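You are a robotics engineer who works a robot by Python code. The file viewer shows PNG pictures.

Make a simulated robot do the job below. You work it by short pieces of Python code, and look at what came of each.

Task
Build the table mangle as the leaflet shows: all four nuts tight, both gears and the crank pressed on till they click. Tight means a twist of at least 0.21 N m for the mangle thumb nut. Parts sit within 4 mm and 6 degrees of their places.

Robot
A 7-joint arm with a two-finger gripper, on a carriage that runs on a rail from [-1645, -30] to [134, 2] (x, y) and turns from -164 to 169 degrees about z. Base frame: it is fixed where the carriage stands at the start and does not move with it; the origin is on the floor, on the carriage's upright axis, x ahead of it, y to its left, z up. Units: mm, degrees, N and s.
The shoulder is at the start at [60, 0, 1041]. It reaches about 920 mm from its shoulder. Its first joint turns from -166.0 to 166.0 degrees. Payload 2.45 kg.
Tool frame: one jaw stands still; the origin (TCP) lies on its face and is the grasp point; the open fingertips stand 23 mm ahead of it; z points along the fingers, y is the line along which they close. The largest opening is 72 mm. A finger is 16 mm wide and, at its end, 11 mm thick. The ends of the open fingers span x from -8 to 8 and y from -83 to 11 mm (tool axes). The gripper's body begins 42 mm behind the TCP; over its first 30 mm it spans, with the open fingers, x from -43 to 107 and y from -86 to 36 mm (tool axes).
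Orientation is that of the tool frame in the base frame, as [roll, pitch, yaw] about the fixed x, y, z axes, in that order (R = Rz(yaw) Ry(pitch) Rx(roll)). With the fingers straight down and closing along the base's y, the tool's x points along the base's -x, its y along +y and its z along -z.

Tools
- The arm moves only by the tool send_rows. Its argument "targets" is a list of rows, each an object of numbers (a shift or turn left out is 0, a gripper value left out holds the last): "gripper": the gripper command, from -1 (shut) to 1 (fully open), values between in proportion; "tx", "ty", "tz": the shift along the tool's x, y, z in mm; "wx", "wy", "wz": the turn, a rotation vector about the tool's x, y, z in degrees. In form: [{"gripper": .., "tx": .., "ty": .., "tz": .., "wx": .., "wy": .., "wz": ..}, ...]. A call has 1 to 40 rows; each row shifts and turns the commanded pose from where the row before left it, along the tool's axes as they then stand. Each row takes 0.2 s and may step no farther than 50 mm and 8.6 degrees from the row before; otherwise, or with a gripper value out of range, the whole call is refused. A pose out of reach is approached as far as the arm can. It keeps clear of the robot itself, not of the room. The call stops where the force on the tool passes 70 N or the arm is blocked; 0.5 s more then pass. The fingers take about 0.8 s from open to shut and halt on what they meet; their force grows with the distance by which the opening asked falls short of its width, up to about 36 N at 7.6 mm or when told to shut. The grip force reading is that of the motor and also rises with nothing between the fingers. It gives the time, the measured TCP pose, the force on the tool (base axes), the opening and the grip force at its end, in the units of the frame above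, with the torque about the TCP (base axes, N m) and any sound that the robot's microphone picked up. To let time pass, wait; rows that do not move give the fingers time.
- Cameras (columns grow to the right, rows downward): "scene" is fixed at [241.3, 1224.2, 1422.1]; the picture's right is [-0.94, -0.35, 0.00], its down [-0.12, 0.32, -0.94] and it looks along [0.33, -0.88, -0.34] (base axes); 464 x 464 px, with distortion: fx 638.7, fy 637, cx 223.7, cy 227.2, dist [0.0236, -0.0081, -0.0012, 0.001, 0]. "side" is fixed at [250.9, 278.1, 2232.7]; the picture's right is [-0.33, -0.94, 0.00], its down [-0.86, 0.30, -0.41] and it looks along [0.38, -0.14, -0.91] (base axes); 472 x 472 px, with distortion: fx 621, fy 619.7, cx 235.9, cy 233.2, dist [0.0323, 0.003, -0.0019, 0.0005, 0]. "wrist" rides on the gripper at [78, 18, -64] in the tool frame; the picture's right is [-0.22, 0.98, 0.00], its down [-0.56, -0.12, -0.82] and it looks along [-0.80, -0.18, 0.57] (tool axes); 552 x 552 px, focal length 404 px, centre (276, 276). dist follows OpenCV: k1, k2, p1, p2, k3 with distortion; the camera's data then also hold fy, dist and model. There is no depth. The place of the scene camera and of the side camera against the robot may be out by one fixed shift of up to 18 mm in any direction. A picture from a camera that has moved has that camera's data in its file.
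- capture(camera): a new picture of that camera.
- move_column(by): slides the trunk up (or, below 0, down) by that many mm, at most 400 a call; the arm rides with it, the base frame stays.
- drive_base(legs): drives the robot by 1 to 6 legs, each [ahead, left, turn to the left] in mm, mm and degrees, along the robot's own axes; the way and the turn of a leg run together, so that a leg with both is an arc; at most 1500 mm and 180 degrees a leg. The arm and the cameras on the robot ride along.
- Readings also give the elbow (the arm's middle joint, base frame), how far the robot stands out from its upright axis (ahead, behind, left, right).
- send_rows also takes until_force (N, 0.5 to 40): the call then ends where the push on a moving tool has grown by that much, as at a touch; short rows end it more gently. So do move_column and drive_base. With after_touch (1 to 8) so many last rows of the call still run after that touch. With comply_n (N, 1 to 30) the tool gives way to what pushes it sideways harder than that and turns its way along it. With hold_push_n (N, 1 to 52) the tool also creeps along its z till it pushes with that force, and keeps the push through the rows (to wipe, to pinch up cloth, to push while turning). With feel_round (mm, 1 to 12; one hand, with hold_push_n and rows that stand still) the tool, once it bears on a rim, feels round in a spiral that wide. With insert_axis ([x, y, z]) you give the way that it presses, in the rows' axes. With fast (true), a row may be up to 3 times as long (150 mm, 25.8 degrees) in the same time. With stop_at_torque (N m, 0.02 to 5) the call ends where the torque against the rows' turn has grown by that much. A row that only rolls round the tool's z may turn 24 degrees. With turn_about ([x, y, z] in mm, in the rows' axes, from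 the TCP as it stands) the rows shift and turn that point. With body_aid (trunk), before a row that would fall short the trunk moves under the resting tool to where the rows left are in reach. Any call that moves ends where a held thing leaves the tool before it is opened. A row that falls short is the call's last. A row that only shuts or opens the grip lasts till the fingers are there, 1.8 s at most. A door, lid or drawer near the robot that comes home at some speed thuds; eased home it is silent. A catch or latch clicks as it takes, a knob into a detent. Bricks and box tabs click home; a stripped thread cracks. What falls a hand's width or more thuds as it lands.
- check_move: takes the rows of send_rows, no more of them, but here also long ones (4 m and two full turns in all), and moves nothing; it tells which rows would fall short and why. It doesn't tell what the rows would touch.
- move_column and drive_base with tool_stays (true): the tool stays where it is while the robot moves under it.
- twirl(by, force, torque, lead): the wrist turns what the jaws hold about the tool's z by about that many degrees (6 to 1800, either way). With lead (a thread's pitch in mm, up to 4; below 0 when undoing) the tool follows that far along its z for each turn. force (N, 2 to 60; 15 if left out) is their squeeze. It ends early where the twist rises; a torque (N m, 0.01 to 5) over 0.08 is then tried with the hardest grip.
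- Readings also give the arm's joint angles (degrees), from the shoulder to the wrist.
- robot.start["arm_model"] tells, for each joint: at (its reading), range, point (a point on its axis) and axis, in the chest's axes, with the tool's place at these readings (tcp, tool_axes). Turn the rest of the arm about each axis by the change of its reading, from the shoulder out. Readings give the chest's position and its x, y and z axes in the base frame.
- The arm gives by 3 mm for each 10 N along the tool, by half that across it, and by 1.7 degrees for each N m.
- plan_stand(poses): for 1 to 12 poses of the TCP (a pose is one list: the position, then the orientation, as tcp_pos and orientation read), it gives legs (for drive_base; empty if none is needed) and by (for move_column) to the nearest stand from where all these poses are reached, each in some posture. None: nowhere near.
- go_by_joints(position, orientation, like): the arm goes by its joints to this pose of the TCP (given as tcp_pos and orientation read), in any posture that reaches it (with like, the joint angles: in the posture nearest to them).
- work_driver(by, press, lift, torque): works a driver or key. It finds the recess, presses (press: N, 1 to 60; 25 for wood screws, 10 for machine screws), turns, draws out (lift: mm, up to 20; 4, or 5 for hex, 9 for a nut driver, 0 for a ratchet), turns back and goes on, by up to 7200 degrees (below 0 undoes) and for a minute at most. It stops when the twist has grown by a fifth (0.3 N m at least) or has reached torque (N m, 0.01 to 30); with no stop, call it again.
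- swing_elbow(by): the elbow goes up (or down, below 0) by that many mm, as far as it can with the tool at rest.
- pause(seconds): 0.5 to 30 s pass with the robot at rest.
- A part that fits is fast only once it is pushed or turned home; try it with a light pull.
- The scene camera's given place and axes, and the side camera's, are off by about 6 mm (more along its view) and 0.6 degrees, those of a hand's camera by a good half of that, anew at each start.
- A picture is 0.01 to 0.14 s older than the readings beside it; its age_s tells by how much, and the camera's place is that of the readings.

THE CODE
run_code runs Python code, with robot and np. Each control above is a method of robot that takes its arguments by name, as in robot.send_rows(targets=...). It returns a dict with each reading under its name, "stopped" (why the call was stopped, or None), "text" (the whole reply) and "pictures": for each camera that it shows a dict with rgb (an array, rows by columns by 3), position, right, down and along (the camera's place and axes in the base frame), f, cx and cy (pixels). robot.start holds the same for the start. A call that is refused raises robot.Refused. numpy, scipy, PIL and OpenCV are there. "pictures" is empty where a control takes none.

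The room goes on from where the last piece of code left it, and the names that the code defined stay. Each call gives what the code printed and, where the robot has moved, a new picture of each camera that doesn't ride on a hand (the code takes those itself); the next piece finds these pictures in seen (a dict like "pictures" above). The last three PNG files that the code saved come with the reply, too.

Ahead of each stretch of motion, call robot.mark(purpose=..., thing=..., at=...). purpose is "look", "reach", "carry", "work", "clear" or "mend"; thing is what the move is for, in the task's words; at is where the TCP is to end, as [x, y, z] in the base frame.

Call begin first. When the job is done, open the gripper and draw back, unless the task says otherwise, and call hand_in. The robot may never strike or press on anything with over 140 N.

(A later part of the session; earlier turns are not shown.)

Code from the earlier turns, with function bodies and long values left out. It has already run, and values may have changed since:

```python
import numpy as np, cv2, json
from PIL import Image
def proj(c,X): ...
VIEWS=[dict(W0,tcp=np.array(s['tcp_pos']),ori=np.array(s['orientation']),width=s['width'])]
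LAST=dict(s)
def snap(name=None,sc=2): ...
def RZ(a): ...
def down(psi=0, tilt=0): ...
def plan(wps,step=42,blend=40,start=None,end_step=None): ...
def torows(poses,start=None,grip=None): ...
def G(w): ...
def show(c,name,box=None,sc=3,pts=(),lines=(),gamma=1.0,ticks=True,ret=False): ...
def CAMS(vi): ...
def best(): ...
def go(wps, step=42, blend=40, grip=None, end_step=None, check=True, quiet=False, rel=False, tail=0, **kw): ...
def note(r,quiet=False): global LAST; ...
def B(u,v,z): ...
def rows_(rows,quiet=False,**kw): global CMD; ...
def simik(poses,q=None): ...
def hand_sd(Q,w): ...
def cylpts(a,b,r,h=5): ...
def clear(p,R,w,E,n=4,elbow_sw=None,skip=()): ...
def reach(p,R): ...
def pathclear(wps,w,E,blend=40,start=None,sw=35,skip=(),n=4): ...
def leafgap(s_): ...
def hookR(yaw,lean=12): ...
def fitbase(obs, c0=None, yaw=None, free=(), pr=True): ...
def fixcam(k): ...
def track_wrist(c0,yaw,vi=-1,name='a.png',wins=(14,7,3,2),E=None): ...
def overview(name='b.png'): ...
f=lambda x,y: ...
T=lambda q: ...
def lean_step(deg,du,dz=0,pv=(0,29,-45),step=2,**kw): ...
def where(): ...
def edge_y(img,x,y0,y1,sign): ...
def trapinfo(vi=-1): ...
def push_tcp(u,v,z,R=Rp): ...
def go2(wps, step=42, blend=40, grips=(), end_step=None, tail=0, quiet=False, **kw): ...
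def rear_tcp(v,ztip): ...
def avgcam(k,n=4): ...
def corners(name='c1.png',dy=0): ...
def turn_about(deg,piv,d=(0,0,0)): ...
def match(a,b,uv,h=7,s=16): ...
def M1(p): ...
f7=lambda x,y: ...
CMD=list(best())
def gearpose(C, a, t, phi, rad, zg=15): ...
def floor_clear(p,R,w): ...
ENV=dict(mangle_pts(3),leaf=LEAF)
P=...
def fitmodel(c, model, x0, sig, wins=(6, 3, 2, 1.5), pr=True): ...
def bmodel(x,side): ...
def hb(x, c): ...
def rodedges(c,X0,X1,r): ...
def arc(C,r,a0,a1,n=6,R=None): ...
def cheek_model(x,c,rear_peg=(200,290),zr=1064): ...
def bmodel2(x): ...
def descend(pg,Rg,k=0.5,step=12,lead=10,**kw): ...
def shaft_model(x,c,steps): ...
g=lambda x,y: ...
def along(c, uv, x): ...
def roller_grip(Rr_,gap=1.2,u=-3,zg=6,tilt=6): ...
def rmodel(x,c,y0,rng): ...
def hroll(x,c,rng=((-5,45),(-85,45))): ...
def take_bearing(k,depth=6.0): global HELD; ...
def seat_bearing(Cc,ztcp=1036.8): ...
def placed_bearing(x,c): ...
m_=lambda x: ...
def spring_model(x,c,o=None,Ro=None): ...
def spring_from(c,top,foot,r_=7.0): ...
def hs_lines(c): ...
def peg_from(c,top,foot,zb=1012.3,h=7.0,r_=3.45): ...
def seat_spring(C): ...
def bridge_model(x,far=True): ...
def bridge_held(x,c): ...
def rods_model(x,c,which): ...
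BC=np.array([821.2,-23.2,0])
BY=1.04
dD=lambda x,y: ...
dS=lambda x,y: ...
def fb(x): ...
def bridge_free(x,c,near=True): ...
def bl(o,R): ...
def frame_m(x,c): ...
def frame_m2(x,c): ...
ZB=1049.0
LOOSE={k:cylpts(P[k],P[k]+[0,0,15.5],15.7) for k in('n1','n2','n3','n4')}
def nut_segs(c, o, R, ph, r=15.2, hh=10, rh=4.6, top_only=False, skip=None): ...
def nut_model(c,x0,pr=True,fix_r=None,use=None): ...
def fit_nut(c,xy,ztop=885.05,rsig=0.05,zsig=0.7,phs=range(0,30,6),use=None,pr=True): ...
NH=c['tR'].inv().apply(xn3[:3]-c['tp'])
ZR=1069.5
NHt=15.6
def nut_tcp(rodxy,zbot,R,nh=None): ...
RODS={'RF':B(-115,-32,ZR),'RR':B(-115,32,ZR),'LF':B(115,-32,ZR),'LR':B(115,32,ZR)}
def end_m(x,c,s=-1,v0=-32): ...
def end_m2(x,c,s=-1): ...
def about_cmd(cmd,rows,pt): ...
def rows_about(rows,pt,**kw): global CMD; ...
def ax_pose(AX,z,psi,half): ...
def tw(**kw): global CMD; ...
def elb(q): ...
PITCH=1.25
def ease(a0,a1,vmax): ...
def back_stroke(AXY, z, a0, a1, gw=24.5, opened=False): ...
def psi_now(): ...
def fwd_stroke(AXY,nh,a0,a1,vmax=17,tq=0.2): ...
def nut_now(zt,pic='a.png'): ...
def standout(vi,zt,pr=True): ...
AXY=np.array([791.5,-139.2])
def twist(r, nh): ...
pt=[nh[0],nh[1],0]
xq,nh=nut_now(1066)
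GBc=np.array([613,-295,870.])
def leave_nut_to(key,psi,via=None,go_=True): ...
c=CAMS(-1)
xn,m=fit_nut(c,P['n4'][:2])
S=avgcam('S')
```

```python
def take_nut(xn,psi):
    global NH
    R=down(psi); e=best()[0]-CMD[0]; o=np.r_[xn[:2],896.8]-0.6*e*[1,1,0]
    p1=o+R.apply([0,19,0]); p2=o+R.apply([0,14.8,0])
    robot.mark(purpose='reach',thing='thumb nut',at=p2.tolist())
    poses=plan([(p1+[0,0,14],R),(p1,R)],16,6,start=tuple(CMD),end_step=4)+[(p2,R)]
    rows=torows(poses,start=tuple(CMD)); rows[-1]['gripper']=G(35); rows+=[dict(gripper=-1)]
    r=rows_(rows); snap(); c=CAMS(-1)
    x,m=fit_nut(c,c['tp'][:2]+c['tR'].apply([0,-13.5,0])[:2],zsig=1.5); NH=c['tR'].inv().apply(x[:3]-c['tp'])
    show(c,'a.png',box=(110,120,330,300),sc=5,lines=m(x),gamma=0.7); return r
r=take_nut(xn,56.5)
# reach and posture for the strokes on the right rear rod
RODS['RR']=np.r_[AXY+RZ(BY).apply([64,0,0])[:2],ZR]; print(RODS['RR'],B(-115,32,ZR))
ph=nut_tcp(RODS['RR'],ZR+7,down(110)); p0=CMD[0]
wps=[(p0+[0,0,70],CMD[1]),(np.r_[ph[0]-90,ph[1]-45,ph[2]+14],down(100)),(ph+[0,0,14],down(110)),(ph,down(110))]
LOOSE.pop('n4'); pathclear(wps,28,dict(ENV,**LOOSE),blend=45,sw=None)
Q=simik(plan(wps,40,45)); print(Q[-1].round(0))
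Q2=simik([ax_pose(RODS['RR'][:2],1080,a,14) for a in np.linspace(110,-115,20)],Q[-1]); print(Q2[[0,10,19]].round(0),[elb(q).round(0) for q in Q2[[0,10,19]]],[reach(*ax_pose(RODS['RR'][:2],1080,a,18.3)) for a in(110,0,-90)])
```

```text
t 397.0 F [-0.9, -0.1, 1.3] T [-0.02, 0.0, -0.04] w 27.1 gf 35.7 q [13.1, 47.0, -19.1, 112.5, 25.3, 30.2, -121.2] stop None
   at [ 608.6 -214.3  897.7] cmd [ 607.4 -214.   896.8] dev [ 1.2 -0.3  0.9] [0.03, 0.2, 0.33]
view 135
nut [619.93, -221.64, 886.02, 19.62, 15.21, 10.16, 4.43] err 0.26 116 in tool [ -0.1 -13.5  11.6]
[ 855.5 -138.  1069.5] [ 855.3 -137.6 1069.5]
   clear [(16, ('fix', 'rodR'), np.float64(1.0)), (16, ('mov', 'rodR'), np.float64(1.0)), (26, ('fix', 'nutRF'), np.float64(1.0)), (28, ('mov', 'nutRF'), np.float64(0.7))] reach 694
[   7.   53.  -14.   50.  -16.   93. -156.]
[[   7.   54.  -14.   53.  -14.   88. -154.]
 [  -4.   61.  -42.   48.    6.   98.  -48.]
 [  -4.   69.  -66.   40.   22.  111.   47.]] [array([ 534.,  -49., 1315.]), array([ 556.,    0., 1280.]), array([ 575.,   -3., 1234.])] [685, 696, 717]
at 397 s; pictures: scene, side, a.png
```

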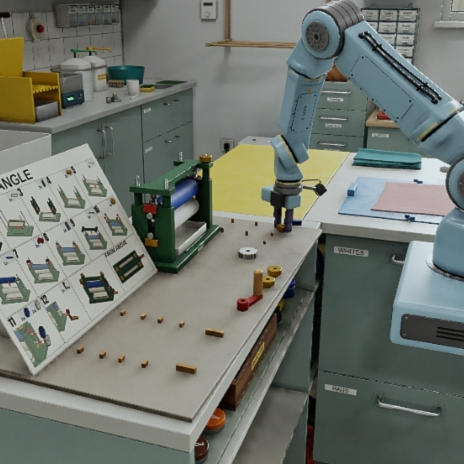

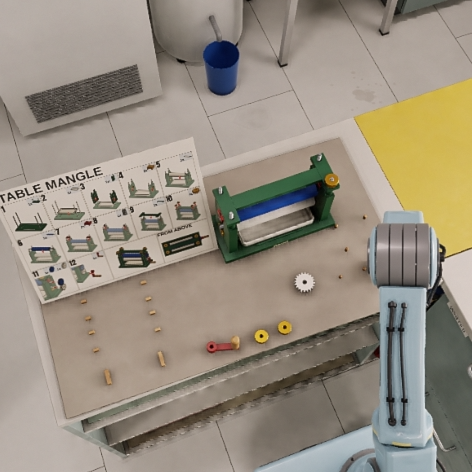

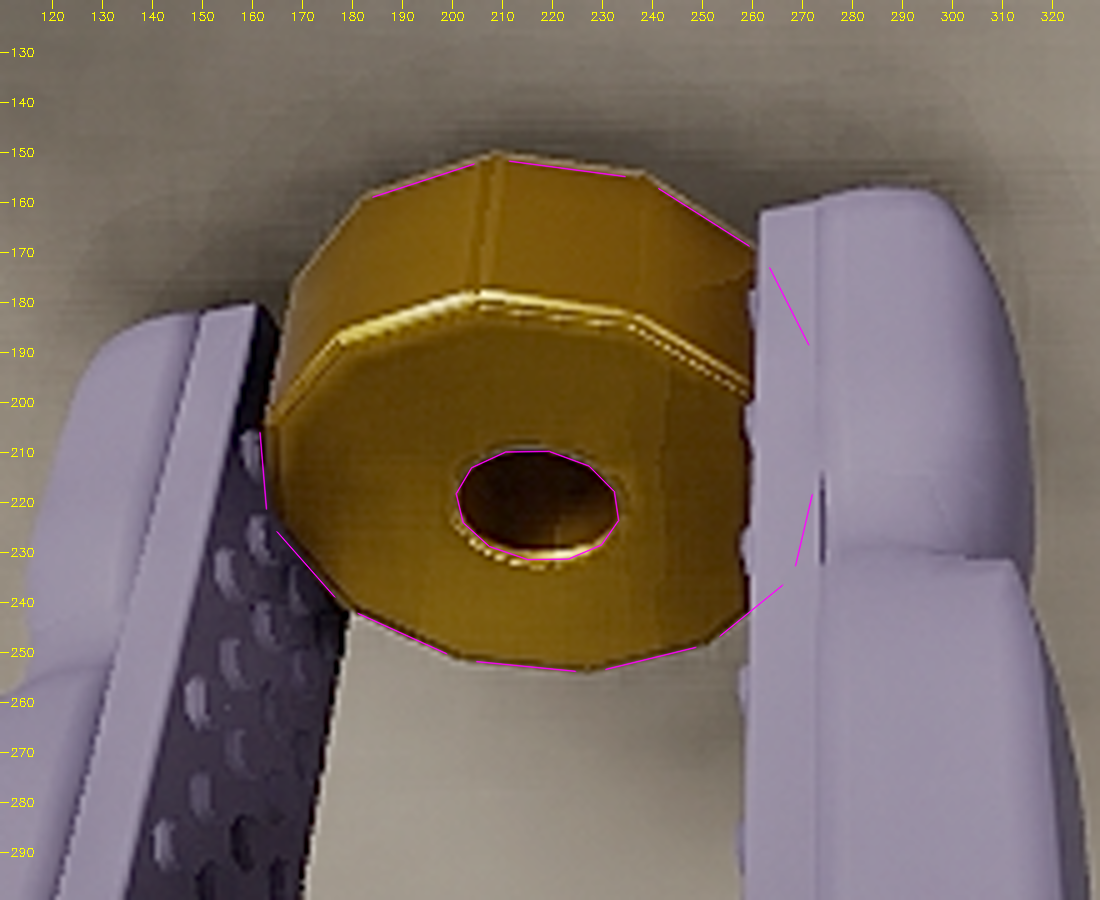

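```python
robot.mark(purpose='carry',thing='thumb nut',at=ph.tolist())
r=go(wps,step=40,blend=45,end_step=5)
HM=np.array([(108,172),(160,140),(268,140),(322,150),(340,372),(440,372),(475,552),(0,552),(0,395),(42,395)],np.float32)
def vis_parts(c,seg,n=12,m=4):
    a,b=np.array(seg[0]),np.array(seg[1]); ts=np.linspace(0,1,n+1); U=proj(c,a+ts[:,None]*(b-a))
    ok=[(m<u[0]<552-m and m<u[1]<552-m and cv2.pointPolygonTest(HM,(float(u[0]),float(u[1])),False)<0) for u in U]
    return [(ts[i],ts[i+1]) for i in range(n) if ok[i] and ok[i+1]]
def rod_scene(c,s,v0,x0,other=None):
    # x: bridge shift (3), yaw, rod offset in the hole (u, v), rod radius
    cam=np.array(c['position'])
    def allsegs(x):
        R=RZ(BY+x[3]); T=lambda u,v,z:BC+x[:3]+R.apply([v,u,z]); out=[]
        E_=[((s*102,-44.92),(s*128,-44.92),(-1,0)),((s*102,44.92),(s*128,44.92),(1,0)),((s*129.6,-43),(s*129.6,43),(0,s)),((s*100.05,-43),(s*100.05,-18),(0,-s)),((s*100.05,18),(s*100.05,43),(0,-s)),((s*96,-15.9),(0,-15.9),(-1,0)),((s*96,15.9),(0,15.9),(1,0))]
        for a,b,n in E_:
            nn=RZ(BY).apply([n[0],n[1],0]); d=cam-B(a[0],a[1],ZB); f=d@nn/np.linalg.norm(d)
            out.append(([T(*a,ZB),T(*b,ZB)],abs(f)>0.06)); out.append(([T(*a,ZB-11.7),T(*b,ZB-11.7)],f>0.1))
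        d=cam-B(s*115,v0,ZB); az=np.degrees(np.arctan2(d[1],d[0]))
        out+=[(g,True) for g in arc(T(s*115,v0,ZB),5.25,az-75,az+75,6)]
        out+=[(g,True) for g in rodedges(c,T(s*115+x[4],v0+x[5],ZB+2),T(s*115+x[4],v0+x[5],ZB+17),x[6])]
        return out
    keep=[]
    for i,(g,ok) in enumerate(allsegs(x0)):
        if not ok: continue
        for t0,t1 in vis_parts(c,g,n=1 if np.linalg.norm(g[1]-g[0])<4 else 8):
            if other is not None:
                X=g[0]+(t0+t1)/2*(g[1]-g[0]); d=(cam-X)/np.linalg.norm(cam-X); hid=False
                for zz in(ZB+6,ZB+11,ZB+16,ZB+21):
                    Y=X+d*(zz-X[2])/d[2]
                    if zz>X[2] and np.linalg.norm(Y[:2]-other[0][:2])<other[1]+3: hid=True
                if hid: continue
            keep.append((i,t0,t1))
    def m(x):
        A=allsegs(x); return [[A[i][0][0]+t0*(A[i][0][1]-A[i][0][0]),A[i][0][0]+t1*(A[i][0][1]-A[i][0][0])] for i,t0,t1 in keep]
    return m
def aim_rod(s,v0,other,x0,sig):
    snap(); c=CAMS(-1); m=rod_scene(c,s,v0,x0,other); x=fitmodel(c,m,x0,sig,wins=(5,3,2,1.5),pr=False); print('fit',x.round(2).tolist())
    rod=BC+x[:3]+RZ(BY+x[3]).apply([v0+x[5],s*115+x[4],ZR]); nut=c['tp']+c['tR'].apply(NH+[0,0,NHt]); print('rod',rod,'nut bottom',nut,'d',rod-nut)
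    show(c,'a.png',box=(0,0,552,330),sc=3,lines=m(x),gamma=0.7); return rod,nut,x
rod,nut,xr=aim_rod(-1,32,(B(-115,-32,0),15.5),np.r_[0,-1.2,0,0.2,1.1,0.3,3.9],[2,2,1.0,.2,.5,.7,.1])
```

```text
t 400.3 F [-0.4, -0.8, -0.4] T [-0.06, 0.02, 0.01] w 26.9 gf 35.5 q [7.7, 53.0, -12.1, 50.5, -17.7, 92.3, -155.1] stop None
   at [ 842.6 -142.5 1104.2] cmd [ 842.8 -142.8 1103.7] dev [-0.2  0.3  0.4] [-0.07, 0.15, 0.43]
   to aim [-0.2  0.3  0.4] [-0.07, 0.15, 0.43] rows 14
view 136
fit [-0.9, -2.04, 0.33, 0.21, 1.07, 0.89, 3.91]
rod [ 855.7 -138.4 1069.8] nut bottom [ 855.2 -137.7 1076.9] d [ 0.5 -0.7 -7.1]
at 400 s; pictures: scene, side, a.png
```

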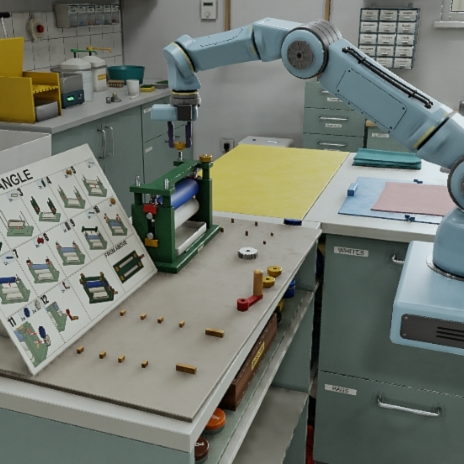

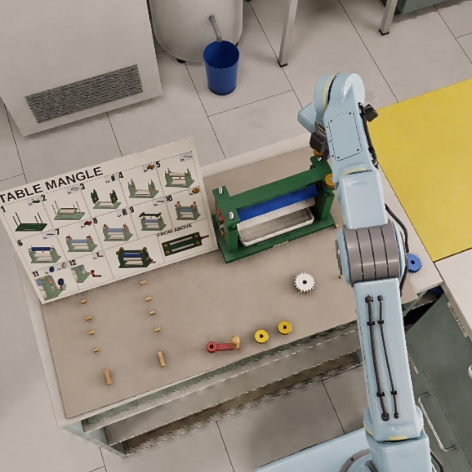

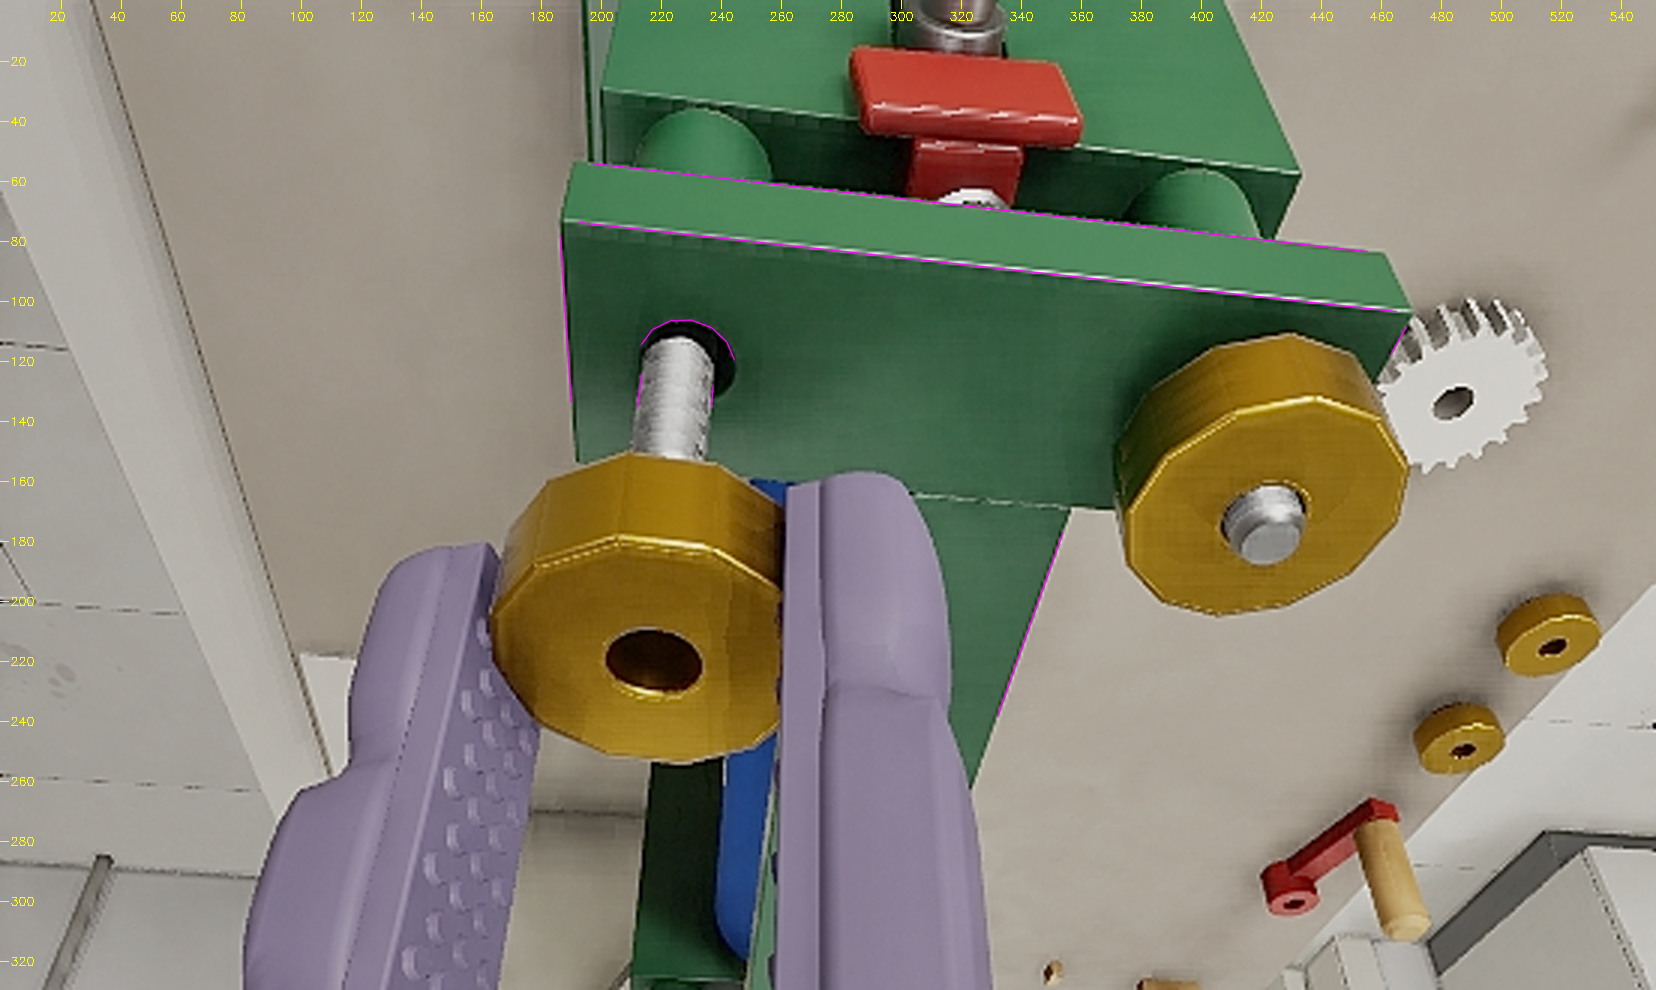

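```python
def drop_nut(d):
    p_,R0=CMD; t1=p_+[d[0],d[1],-3]; full=-d[2]+16.0
    robot.mark(purpose='carry',thing='thumb nut',at=(p_+[d[0],d[1],-full]).tolist())
    zs=list(np.arange(4,full-3-3,4.0))+list(full-3+np.array([-2,-0.5,1,2.5,4]))
    r=rows_(torows([(t1,R0)]+[(t1+[0,0,-z],R0) for z in zs],start=tuple(CMD)),until_force=4)
    snap(); c=CAMS(-1); print('nut bottom',c['tp']+c['tR'].apply(NH+[0,0,NHt])); show(c,'a.png',box=(130,40,330,280),sc=4,gamma=0.7); return r
r=drop_nut(rod-nut); AXY=rod[:2].copy(); standout(-1,1069.2);
```

```text
t 402.5 F [0.5, 0.8, 0.6] T [0.04, 0.0, -0.01] w 26.9 gf 35.5 q [6.9, 54.1, -13.7, 52.7, -14.6, 88.6, -154.6] stop stopped in row 9: the force on the tool changed by as much as was asked; the commanded pose now lies on the row's line, as far along as the tool got
   > stopped in row 9: the force on the tool changed by as much as was asked; the commanded pose now lies on the row's line, as far along as the tool got
   at [ 843.  -143.1 1080.6] cmd [ 843.3 -143.5 1080.6] dev [-0.2  0.4 -0. ] [-0.04, 0.16, 0.43]
view 137
nut bottom [ 855.6 -138.2 1053.3]
-1 stand-out [0.32, 3.16, 0.0, 0.0] 0.68 phase 14.1
at 403 s; pictures: scene, side, a.png
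```

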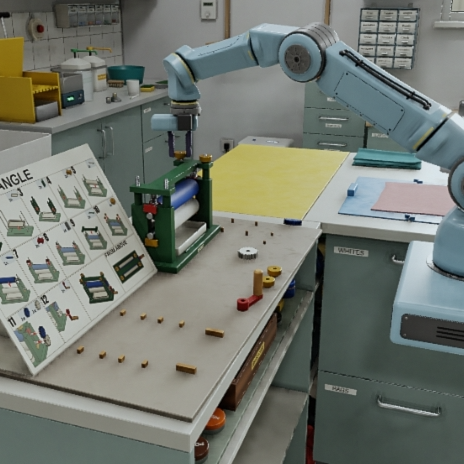

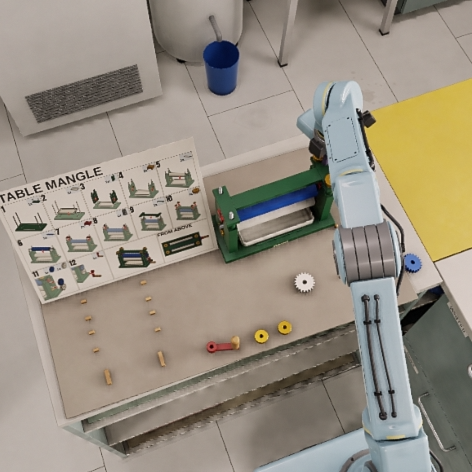

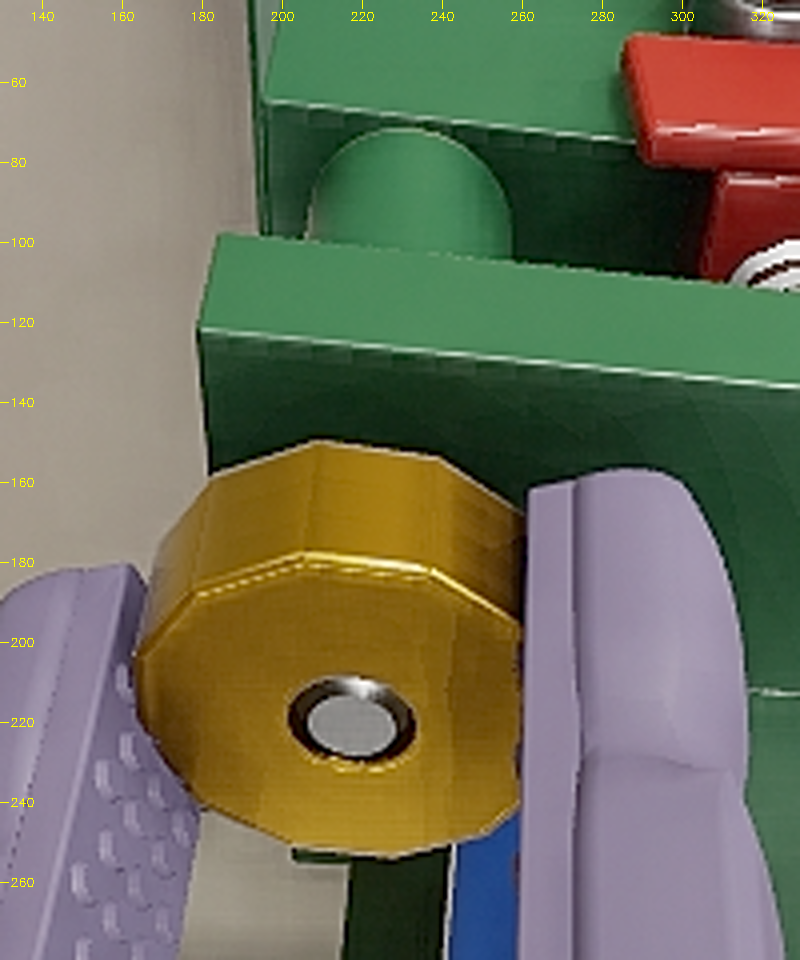

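```python
def run_down(a_hi,n,zt,bias=(0,-1.0),first=True):
    global nh
    robot.mark(purpose='work',thing='thumb nut',at=ax_pose(AXY,zt+11.5-0.78*n,a_hi-225,14)[0].tolist())
    for k in range(n):
        if k==0 and first:
            nh=NH.copy(); CMD0=CMD[0].copy(); r=fwd_stroke(AXY,nh,a_hi,a_hi-225,push=0.8)
        else:
            r=back_stroke(AXY+bias,zt+12.3,psi_now(),a_hi); xq,nh=nut_now(zt,None); r=fwd_stroke(AXY,nh,a_hi,a_hi-225)
        zt-=0.78; xq,nh=nut_now(zt); h,_=standout(-1,zt)
        if r['stopped']: break
    return zt
def fwd_stroke(AXY,nh,a0,a1,vmax=17,tq=0.2,push=0,A=None):
    nh=np.r_[nh[0],nh[1],0]; c0=CMD[0]+CMD[1].apply(nh); z=CMD[0][2]-push; A=ease(a0,a1,vmax) if A is None else A; poses=[]
    for a in A:
        f=min(1,(a0-a)/70); R=down(a); poses.append((np.r_[(1-f)*c0[:2]+f*AXY,z-PITCH*(a0-a)/360]-R.apply(nh),R))
    rows=torows(poses,start=tuple(CMD)); kw=dict(fast=True) if vmax>8.5 else {}
    if tq: kw['stop_at_torque']=tq
    return rows_(rows,**kw)
print(min(clear(*ax_pose(AXY,1077,a,18.3),37,{k:ENV[k] for k in('nutRF','leaf')})[0] for a in range(-115,111,5)))
zt=run_down(110,4,1069.1)
```

```text
(16, 'mov', 'nutRF')
t 405.9 F [-0.6, 1.1, 4.6] T [-0.01, 0.05, 0.01] w 26.9 gf 36.1 q [-4.4, 68.9, -64.2, 40.3, 21.4, 110.4, 47.8] stop None
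   at [ 868.3 -143.  1080.2] cmd [ 868. -144. 1079.] dev [0.3 1.  1.2] [-0.05, -0.04, 0.24]
view 138
nut [856.06, -137.52, 1068.39, 22.36, 15.2, 10.26, 4.43] err 0.47 131 in tool [ -0.1 -13.4  11.8]
-1 stand-out [1.08, 3.16, 0.0, -0.0] 0.59 phase 22.4
t 409.5 F [3.4, 0.6, 0.7] T [0.01, 0.03, -0.04] w 27.5 gf 14.5 q [6.9, 54.0, -14.1, 53.0, -14.1, 88.1, -155.0] stop None
   at [ 843.6 -144.7 1079.7] cmd [ 842.5 -144.2 1080.6] dev [ 1.1 -0.4 -1. ] [-0.15, -0.09, 0.76]
view 139
nut [855.9, -139.85, 1068.66, 27.53, 15.21, 10.23, 4.43] err 0.36 119 in tool [ -0.2 -13.2  11. ]
t 413.1 F [-1.3, 2.8, 0.9] T [-0.02, 0.05, -0.05] w 27.5 gf 14.0 q [-4.4, 69.3, -65.2, 40.0, 22.2, 111.0, 47.5] stop None
   at [ 869.3 -142.  1079.7] cmd [ 867.7 -143.8 1079.8] dev [ 1.6  1.9 -0.2] [0.08, 0.01, 0.12]
view 140
nut [856.92, -136.73, 1068.19, 12.76, 15.21, 10.35, 4.44] err 0.46 117 in tool [ -0.5 -13.4  11.5]
-1 stand-out [1.92, 3.16, 0.0, 0.0] 0.63 phase 12.8
t 416.6 F [0.1, 0.1, -0.5] T [0.02, -0.02, 0.07] w 27.5 gf 13.9 q [6.7, 54.2, -14.5, 53.0, -13.6, 88.1, -154.9] stop None
   at [ 843.  -143.9 1078.5] cmd [ 842.5 -144.2 1079.8] dev [ 0.5  0.3 -1.3] [0.07, -0.05, 0.42]
view 141
nut [855.43, -139.6, 1068.37, 13.15, 15.21, 10.31, 4.42] err 0.39 121 in tool [  0.3 -13.2  10.2]
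t 420.0 F [2.7, 1.8, 0.2] T [-0.03, 0.01, -0.02] w 27.5 gf 13.3 q [-4.4, 69.1, -64.4, 40.4, 21.8, 110.4, 47.7] stop None
   at [ 868.6 -142.4 1078. ] cmd [ 867.5 -144.3 1079.1] dev [ 1.1  1.9 -1.1] [0.11, 0.03, 0.18]
view 142
nut [856.37, -137.0, 1066.93, 24.18, 15.2, 10.3, 4.45] err 0.48 123 in tool [ -0.2 -13.4  11.1]
-1 stand-out [2.72, 3.17, -0.0, 0.0] 0.54 phase 24.2
t 423.4 F [1.6, -0.5, -0.6] T [-0.01, 0.02, 0.03] w 27.5 gf 12.3 q [6.6, 54.1, -14.8, 53.5, -13.0, 87.1, -154.8] stop None
   at [ 843.7 -144.7 1076.7] cmd [ 842.5 -144.2 1079.1] dev [ 1.2 -0.5 -2.3] [-0.16, -0.35, 0.46]
view 143
nut [855.88, -139.36, 1067.3, -1.08, 15.2, 10.27, 4.46] err 0.37 113 in tool [ -0.8 -13.2   9.5]
t 426.9 F [0.5, 2.7, 0.7] T [0.0, -0.1, 0.02] w 27.5 gf 12.0 q [-4.9, 69.9, -66.9, 40.4, 23.6, 111.3, 47.1] stop None
   at [ 869.9 -142.  1076.3] cmd [ 868.  -143.3 1078.3] dev [ 1.9  1.3 -1.9] [0.03, -0.09, 0.0]
view 144
nut [857.71, -137.21, 1066.64, 9.06, 15.21, 10.31, 4.45] err 0.45 120 in tool [ -0.8 -13.1   9.7]
-1 stand-out [3.46, 3.18, -0.0, 0.0] 0.69 phase 9.1
at 427 s; pictures: scene, side, a.png
```

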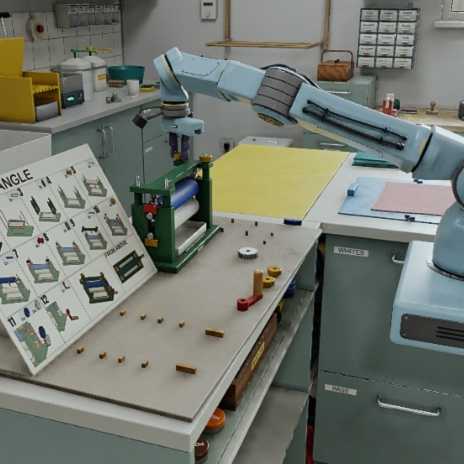

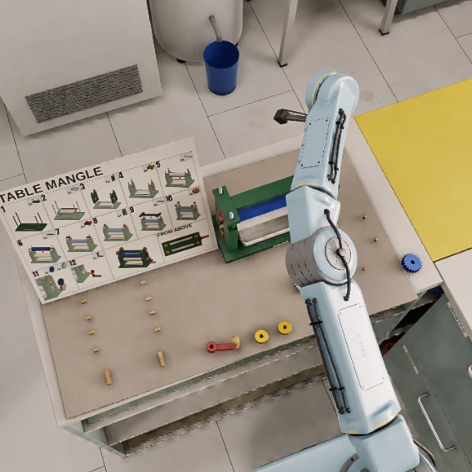

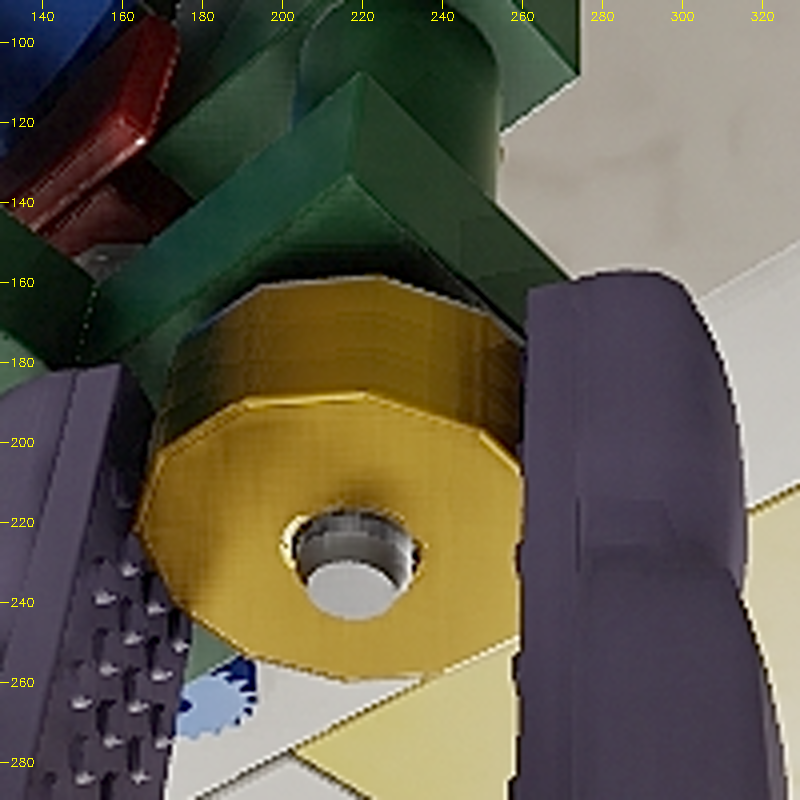

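```python
def last_stroke(a_hi,zt,quick=140,slow=90,bias=(-0.3,-0.6)):
    global nh
    r=back_stroke(AXY+bias,zt+12.8,psi_now(),a_hi,gw=-1); xq,nh=nut_now(zt,None)
    n=int(np.ceil(quick/8.4)); A=np.r_[a_hi-quick*np.arange(1,n+1)/n,a_hi-quick-np.arange(1,int(slow/3.75)+1)*3.75][:40]
    r=fwd_stroke(AXY,nh,a_hi,None,vmax=8,tq=0.2,A=A); print('psi',round(psi_now(),1),'twist',round(twist(r,nh),2))
    xq,nh=nut_now(zt-0.7); standout(-1,zt-0.7); return r
r=last_stroke(110,zt)
```

```text
t 430.8 F [6.8, 1.2, -1.0] T [0.03, 0.03, 0.01] w 26.8 gf 35.6 q [6.5, 54.1, -14.8, 53.3, -13.4, 87.6, -154.7] stop None
   at [ 843.4 -144.2 1076.6] cmd [ 842.2 -143.8 1078.8] dev [ 1.2 -0.4 -2.2] [-0.31, -0.14, 0.36]
view 145
nut [855.57, -139.64, 1066.75, 14.99, 15.21, 10.24, 4.45] err 0.39 115 in tool [ -0.2 -13.    9.9]
t 438.4 F [2.7, 0.2, -0.7] T [0.07, 0.04, -0.25] w 26.8 gf 35.6 q [-4.5, 67.6, -59.3, 41.3, 18.7, 107.6, 22.1] stop stopped in row 33: the torque grew by the amount asked; the commanded pose is now the measured one
   > stopped in row 33: the torque grew by the amount asked; the commanded pose is now the measured one
   (cmd reset to measured)
   at [ 868.7 -134.8 1076.5] cmd [ 868.7 -134.8 1076.5] dev [0. 0. 0.] [0.0, 0.0, 0.0]
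psi -86.4 twist -0.25
view 146
nut [855.62, -136.71, 1065.37, -3.0, 15.2, 10.28, 4.46] err 0.39 122 in tool [ -1.1 -13.2  11. ]
-1 stand-out [4.28, 3.18, -0.0, 0.0] 0.66 phase 27.0
at 438 s; pictures: scene, side, a.png
```

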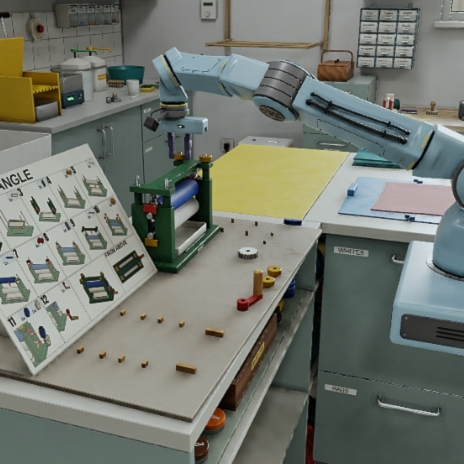

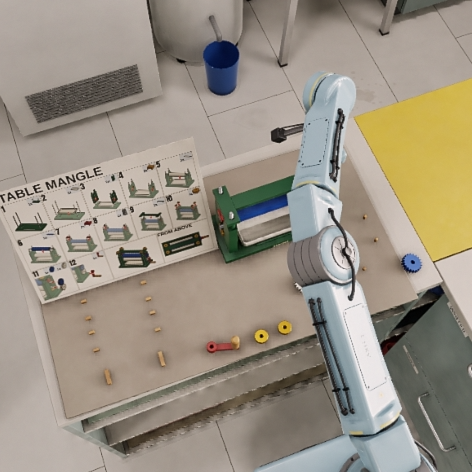

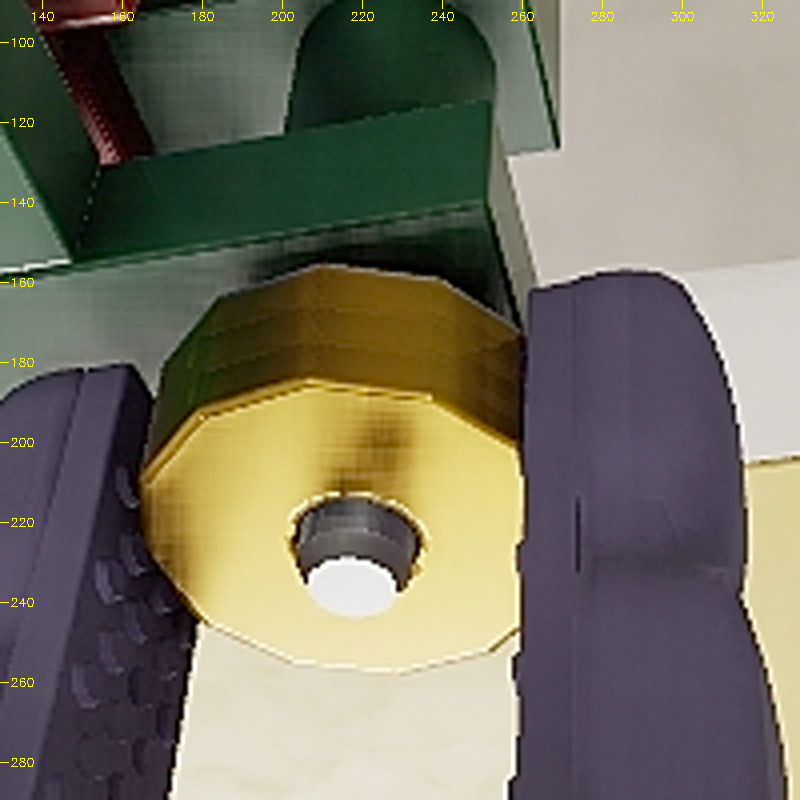

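```python
def finish_nut(first=3.0):
    pt=[nh[0],nh[1],0]; step=first
    for k in range(8):
        r=rows_about([dict(wz=step/2),dict(wz=step/2),{},{}],pt); t=twist(r,nh); print('psi',round(psi_now(),1),'twist',round(t,3))
        if t>0.29 and r['ft_torque'][2]>0.26: break
        step=float(np.clip((0.34-t)/0.13,1.0,3.0))
    xq,_=nut_now(1065.5); standout(-1,1065.5); return r
r=finish_nut()
```

```text
t 439.2 F [0.2, 1.2, 0.5] T [-0.01, 0.13, 0.22] w 26.8 gf 35.9 q [-4.4, 67.7, -59.6, 41.0, 18.9, 107.9, 23.8] stop None
   > mean force: [-1.67, 2.29, -0.22]
   at [ 869.4 -135.6 1076.8] cmd [ 868.7 -135.5 1076.5] dev [ 0.6 -0.1  0.3] [0.04, 0.09, 1.04]
psi -89.4 twist 0.236
t 440.1 F [2.1, -1.7, 0.2] T [0.12, 0.07, 0.16] w 26.8 gf 35.9 q [-4.4, 67.8, -59.8, 40.9, 19.0, 108.0, 24.6] stop None
   > mean force: [-0.19, 0.43, 0.45]
   at [ 869.9 -136.1 1075.9] cmd [ 868.8 -135.7 1076.5] dev [ 1.1 -0.4 -0.6] [0.08, 0.0, 1.12]
psi -90.4 twist 0.135
t 441.0 F [-1.4, 2.8, 1.1] T [-0.08, 0.13, 0.26] w 26.8 gf 35.6 q [-4.4, 67.8, -60.0, 40.9, 19.1, 108.2, 25.9] stop None
   > mean force: [1.85, 1.68, 0.27]
   at [ 869.8 -136.5 1075.7] cmd [ 868.8 -136.1 1076.4] dev [ 1.  -0.3 -0.8] [0.13, -0.0, 1.26]
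psi -92.0 twist 0.298
t 441.9 F [3.1, 2.1, 0.0] T [0.04, -0.21, 0.33] w 26.8 gf 35.8 q [-4.3, 67.9, -60.1, 40.8, 19.3, 108.4, 26.8] stop None
   > mean force: [2.1, 1.78, 0.59]
   at [ 869.7 -136.5 1075.9] cmd [ 868.8 -136.3 1076.4] dev [ 0.9 -0.1 -0.6] [0.28, 0.09, 1.28]
psi -93.0 twist 0.356
view 147
nut [856.65, -136.83, 1065.03, 22.56, 15.2, 10.23, 4.45] err 0.39 123 in tool [ -0.9 -13.   10.8]
-1 stand-out [4.29, 3.18, -0.0, 0.0] 0.73 phase 22.6
at 442 s; pictures: scene, side, a.png
```

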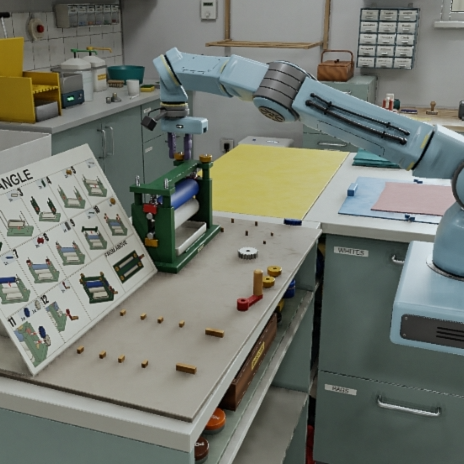

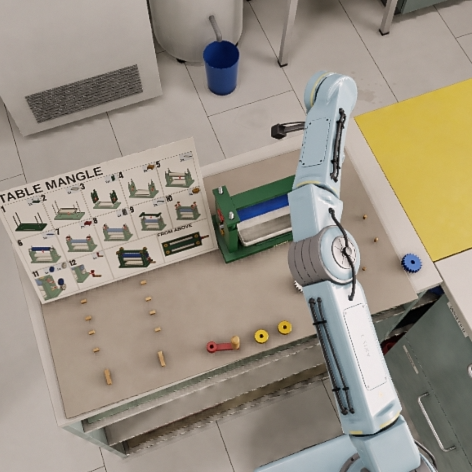

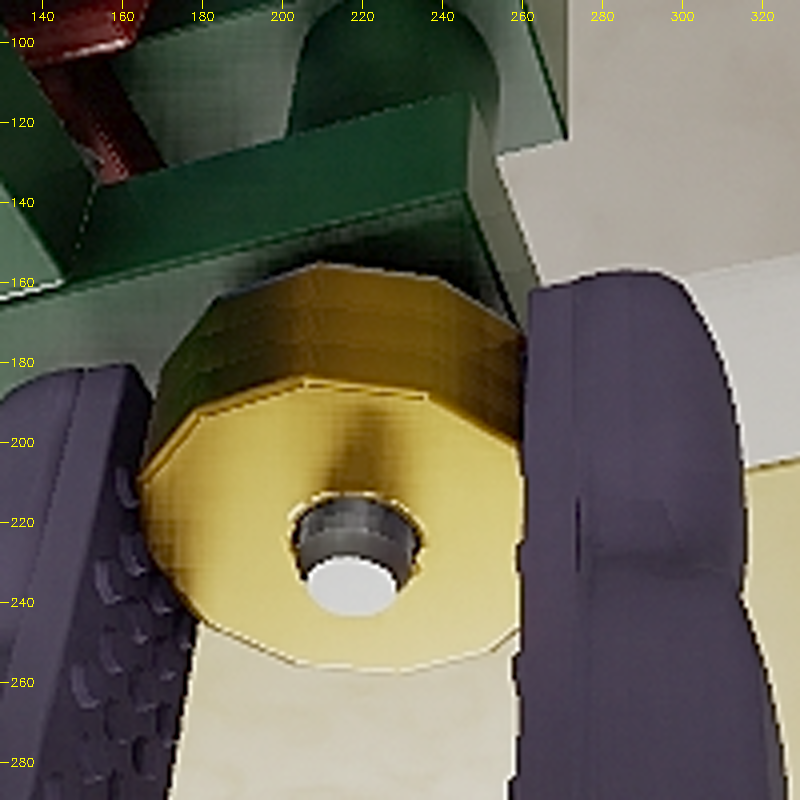

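```python
def mean_twist(n=4):
    T=[]
    for k in range(n):
        r=note(robot.pause(seconds=0.5),True); T.append((r['ft_torque'][2],twist(r,nh)))
    print(np.round(T,2).tolist()); return float(np.mean(T,0)[1])
print(mean_twist())
```

```text
[[0.23, 0.24], [0.14, 0.16], [0.08, 0.11], [0.11, 0.16]]
0.16464861767622282
at 444 s; pictures: scene, side
```

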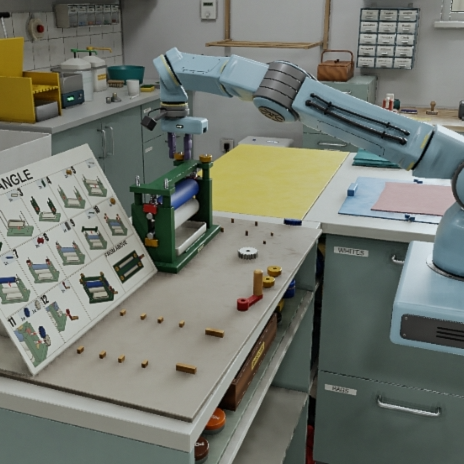

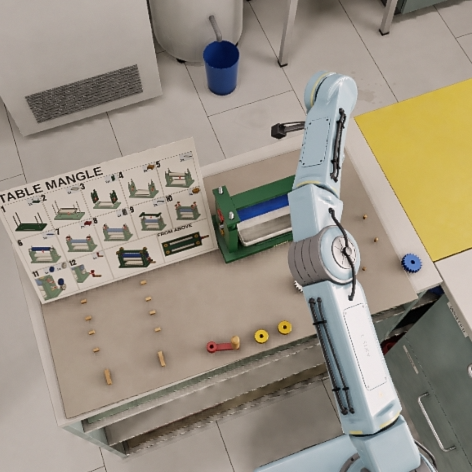

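```python
snap()
for vi in(132,133,146,147,148):
    c=CAMS(vi); x,m=fit_nut(c,AXY if vi>140 else [791.3,-138.4],ztop=1065.4,zsig=1.5,pr=False,phs=[5,7] if vi<140 else [22,25,27]); ps=np.degrees((c['tR']*down(0).inv()).as_rotvec()[2])
    print(vi,'hand',round(ps,2),'nut',round(x[3]%30,2),'nut-hand',round((x[3]-ps)%30,2))
a=np.abs(VIEWS[147]['rgb'].astype(int)-VIEWS[148]['rgb'].astype(int)).sum(2); Image.fromarray(np.clip(a*3,0,255).astype(np.uint8)).resize((1104,1104)).save('a.png')
print(LAST['joint angles'],LAST['text'])
```

```text
view 148
132 hand -62.53 nut 6.03 nut-hand 8.56
133 hand -63.17 nut 6.14 nut-hand 9.3
146 hand -86.43 nut 26.77 nut-hand 23.2
147 hand -91.72 nut 22.33 nut-hand 24.04
148 hand -92.15 nut 22.71 nut-hand 24.86
[-4.3, 67.9, -60.2, 40.8, 19.4, 108.4, 27.1] clock: 443.9
tcp_pos: [868.6, -137.1, 1076.0]
orientation: [179.9, -0.7, 87.8]
contact_force: [0.2, 3.7, 1.5]
mean force: [2.34, 2.83, 0.62]
ft_torque: [-0.01, 0.25, 0.11]
width: 26.8
gripper_force: 35.6
joint angles: [-4.3, 67.9, -60.2, 40.8, 19.4, 108.4, 27.1]
elbow: [571.3, -2.3, 1242.1]
trunk travel left (down, up): [-588.0, 2.0]
robot x, y, heading: [130.0, -0.1, 0.0]
stands out: [803.0, 1986.0, 228.0, 218.0]
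chest position: [129.4, 3.4, 1104.8]
chest axes: [[1.0, 0.0001, -0.0002], [-0.0001, 1.0, -0.0002], [0.0002, 0.0002, 1.0]]
at 444 s; pictures: a.png
```

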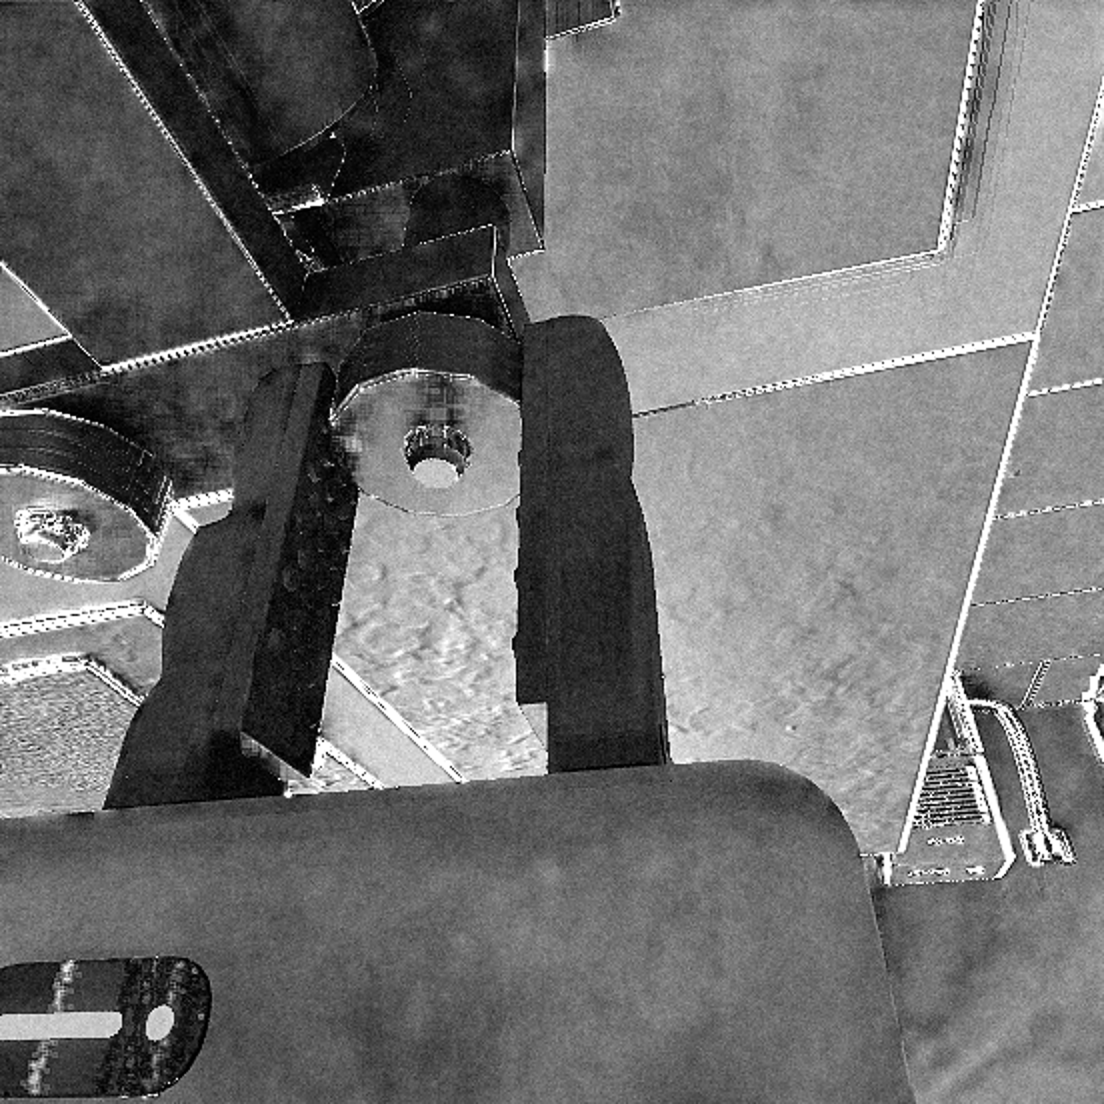

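```python
def phases(vis,xy,phs):
    for vi in vis:
        c=CAMS(vi); x,m=fit_nut(c,xy,ztop=1065.4,zsig=1.5,pr=False,phs=phs); ps=np.degrees((c['tR']*down(0).inv()).as_rotvec()[2])
        print(vi,'hand',round(ps,2),'nut',round(x[3]%30,2),'nut-hand',round((x[3]-ps)%30,2))
pt=[nh[0],nh[1],0]
r=rows_about([dict(wz=1.0)]*10,pt,stop_at_torque=0.28); print(psi_now(),twist(r,nh))
snap(); phases([-1],AXY,[14,18,22])
```

```text
t 445.0 F [0.7, 1.5, 0.5] T [-0.02, -0.29, 0.03] w 26.8 gf 35.9 q [-4.3, 68.0, -60.4, 40.8, 19.6, 108.4, 28.5] stop stopped in row 3: the torque grew by the amount asked; the commanded pose is now the measured one
   > stopped in row 3: the torque grew by the amount asked; the commanded pose is now the measured one
   at [ 869.  -137.6 1076. ] cmd [ 869.  -137.6 1076. ] dev [0. 0. 0.] [0.0, 0.0, 0.0]
-93.71257887617074 0.049627226562328736
view 149
-1 hand -93.71 nut 19.14 nut-hand 22.85
at 445 s; pictures: scene, side
```

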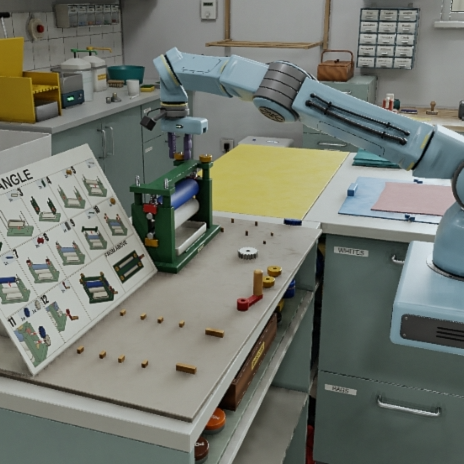

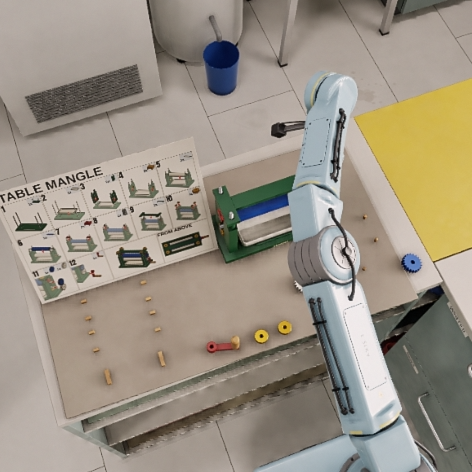

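```python
ENV['nutRR']=cylpts(B(-115,32,ZB),B(-115,32,ZB+16),15.3)
for nm in('LR','LF'):
    print(nm,[(a,clear(*ax_pose(RODS[nm][:2],1077,a,18.3),37,{'leaf':ENV['leaf']},n=1)[0][:2]) for a in(-120,-105,-90,-75,-60,0,90,105,120,135,150)])
for psi in(30,45,60):
    R=down(psi); print(psi,[clear(P[k]+[0,0,27]+R.apply([0,19,0]),R,44,{kk:v for kk,v in dict(ENV,**LOOSE).items() if kk!=k},n=2) for k in('n2','n1')])
leave_nut_to('n2',45,go_=False,via=(700,-50,1110))
R1=down(45); hov=P['n2']+[0,0,68]+R1.apply([0,18,0]); p_,R0=CMD
wps=[(p_+[0,0,36],R0),(np.r_[700,-50,1110],down(-10)),(hov+[0,0,45],R1),(hov-[0,0,42],R1)]
Q=simik(plan(wps,42,35)); print(Q[-4:].round(0))
for a_hi in(120,135):
    ph=nut_tcp(RODS['LR'],ZR+7,down(a_hi)); w2=[(hov+[0,0,30],R1),(np.r_[ph[0]-110,ph[1]-25,ph[2]+14],down(a_hi-15)),(ph+[0,0,14],down(a_hi)),(ph,down(a_hi))]
    Q2=simik(plan(w2,40,45,start=wps[-1]),Q[-1]); Q3=simik([ax_pose(RODS['LR'][:2],1080,a,14) for a in np.linspace(a_hi,a_hi-225,20)],Q2[-1]); print(a_hi,Q3[[0,10,19]].round(0),[elb(q).round(0) for q in Q3[[0,10,19]]])
```

```text
LR [(-120, (4, 'cam')), (-105, (19, 'cam')), (-90, (24, 'fix')), (-75, (22, 'fix')), (-60, (23, 'fix')), (0, (38, 'fix')), (90, (19, 'body')), (105, (22, 'body')), (120, (19, 'body')), (135, (22, 'body')), (150, (25, 'mov'))]
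LF [(-120, (59, 'cam')), (-105, (75, 'cam')), (-90, (75, 'fix')), (-75, (76, 'fix')), (-60, (75, 'fix')), (0, (94, 'fix')), (90, (74, 'body')), (105, (76, 'body')), (120, (73, 'body')), (135, (77, 'body')), (150, (81, 'mov'))]
30 [[(13, 'fix', 'n1'), (49, 'body', 'handle')], [(8, 'body', 'handle'), (9, 'mov', 'n2')]]
45 [[(19, 'fix', 'n1'), (47, 'black', 'handle')], [(11, 'black', 'handle'), (12, 'body', 'handle')]]
60 [[(26, 'fix', 'n1'), (51, 'black', 'handle')], [(11, 'black', 'handle'), (19, 'body', 'handle')]]
   clear [(2, ('fix', 'nutRR'), np.float64(0.0)), (8, ('mov', 'bridge'), np.float64(0.0)), (9, ('fix', 'bridge'), np.float64(0.0)), (9, ('mov', 'nutRF'), np.float64(0.0)), (11, ('mov', 'nutRR'), np.float64(0.0))] reach 718
[[ -2.  68. -60.  36.  17. 113.  28.]
 [-24.  38. -49.  93.  11.  75. -35.]
 [-23.  34. -18. 133.  31.  20. -77.]] 1241.1583513378826
[[-27.  30. -24. 132.  25.  26. -74.]
 [-23.  34. -18. 133.  31.  20. -77.]
 [-19.  38. -13. 133.  35.  15. -79.]
 [-16.  40. -10. 133.  38.  11. -79.]]
120 [[ -12.   51.  -10.   59.  -16.   84. -142.]
 [ -24.   58.  -40.   53.    5.   93.  -37.]
 [ -27.   67.  -65.   48.   22.  107.   55.]] [array([ 521.,   66., 1333.]), array([ 527.,  127., 1297.]), array([ 543.,  145., 1249.])]
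135 [[ -10.   51.   -7.   59.  -19.   84. -155.]
 [ -23.   56.  -35.   55.    3.   91.  -50.]
 [ -26.   66.  -61.   48.   20.  106.   43.]] [array([ 523.,   57., 1332.]), array([ 524.,  122., 1305.]), array([ 542.,  141., 1255.])]
at 445 s; pictures: none, as the robot has not moved
```

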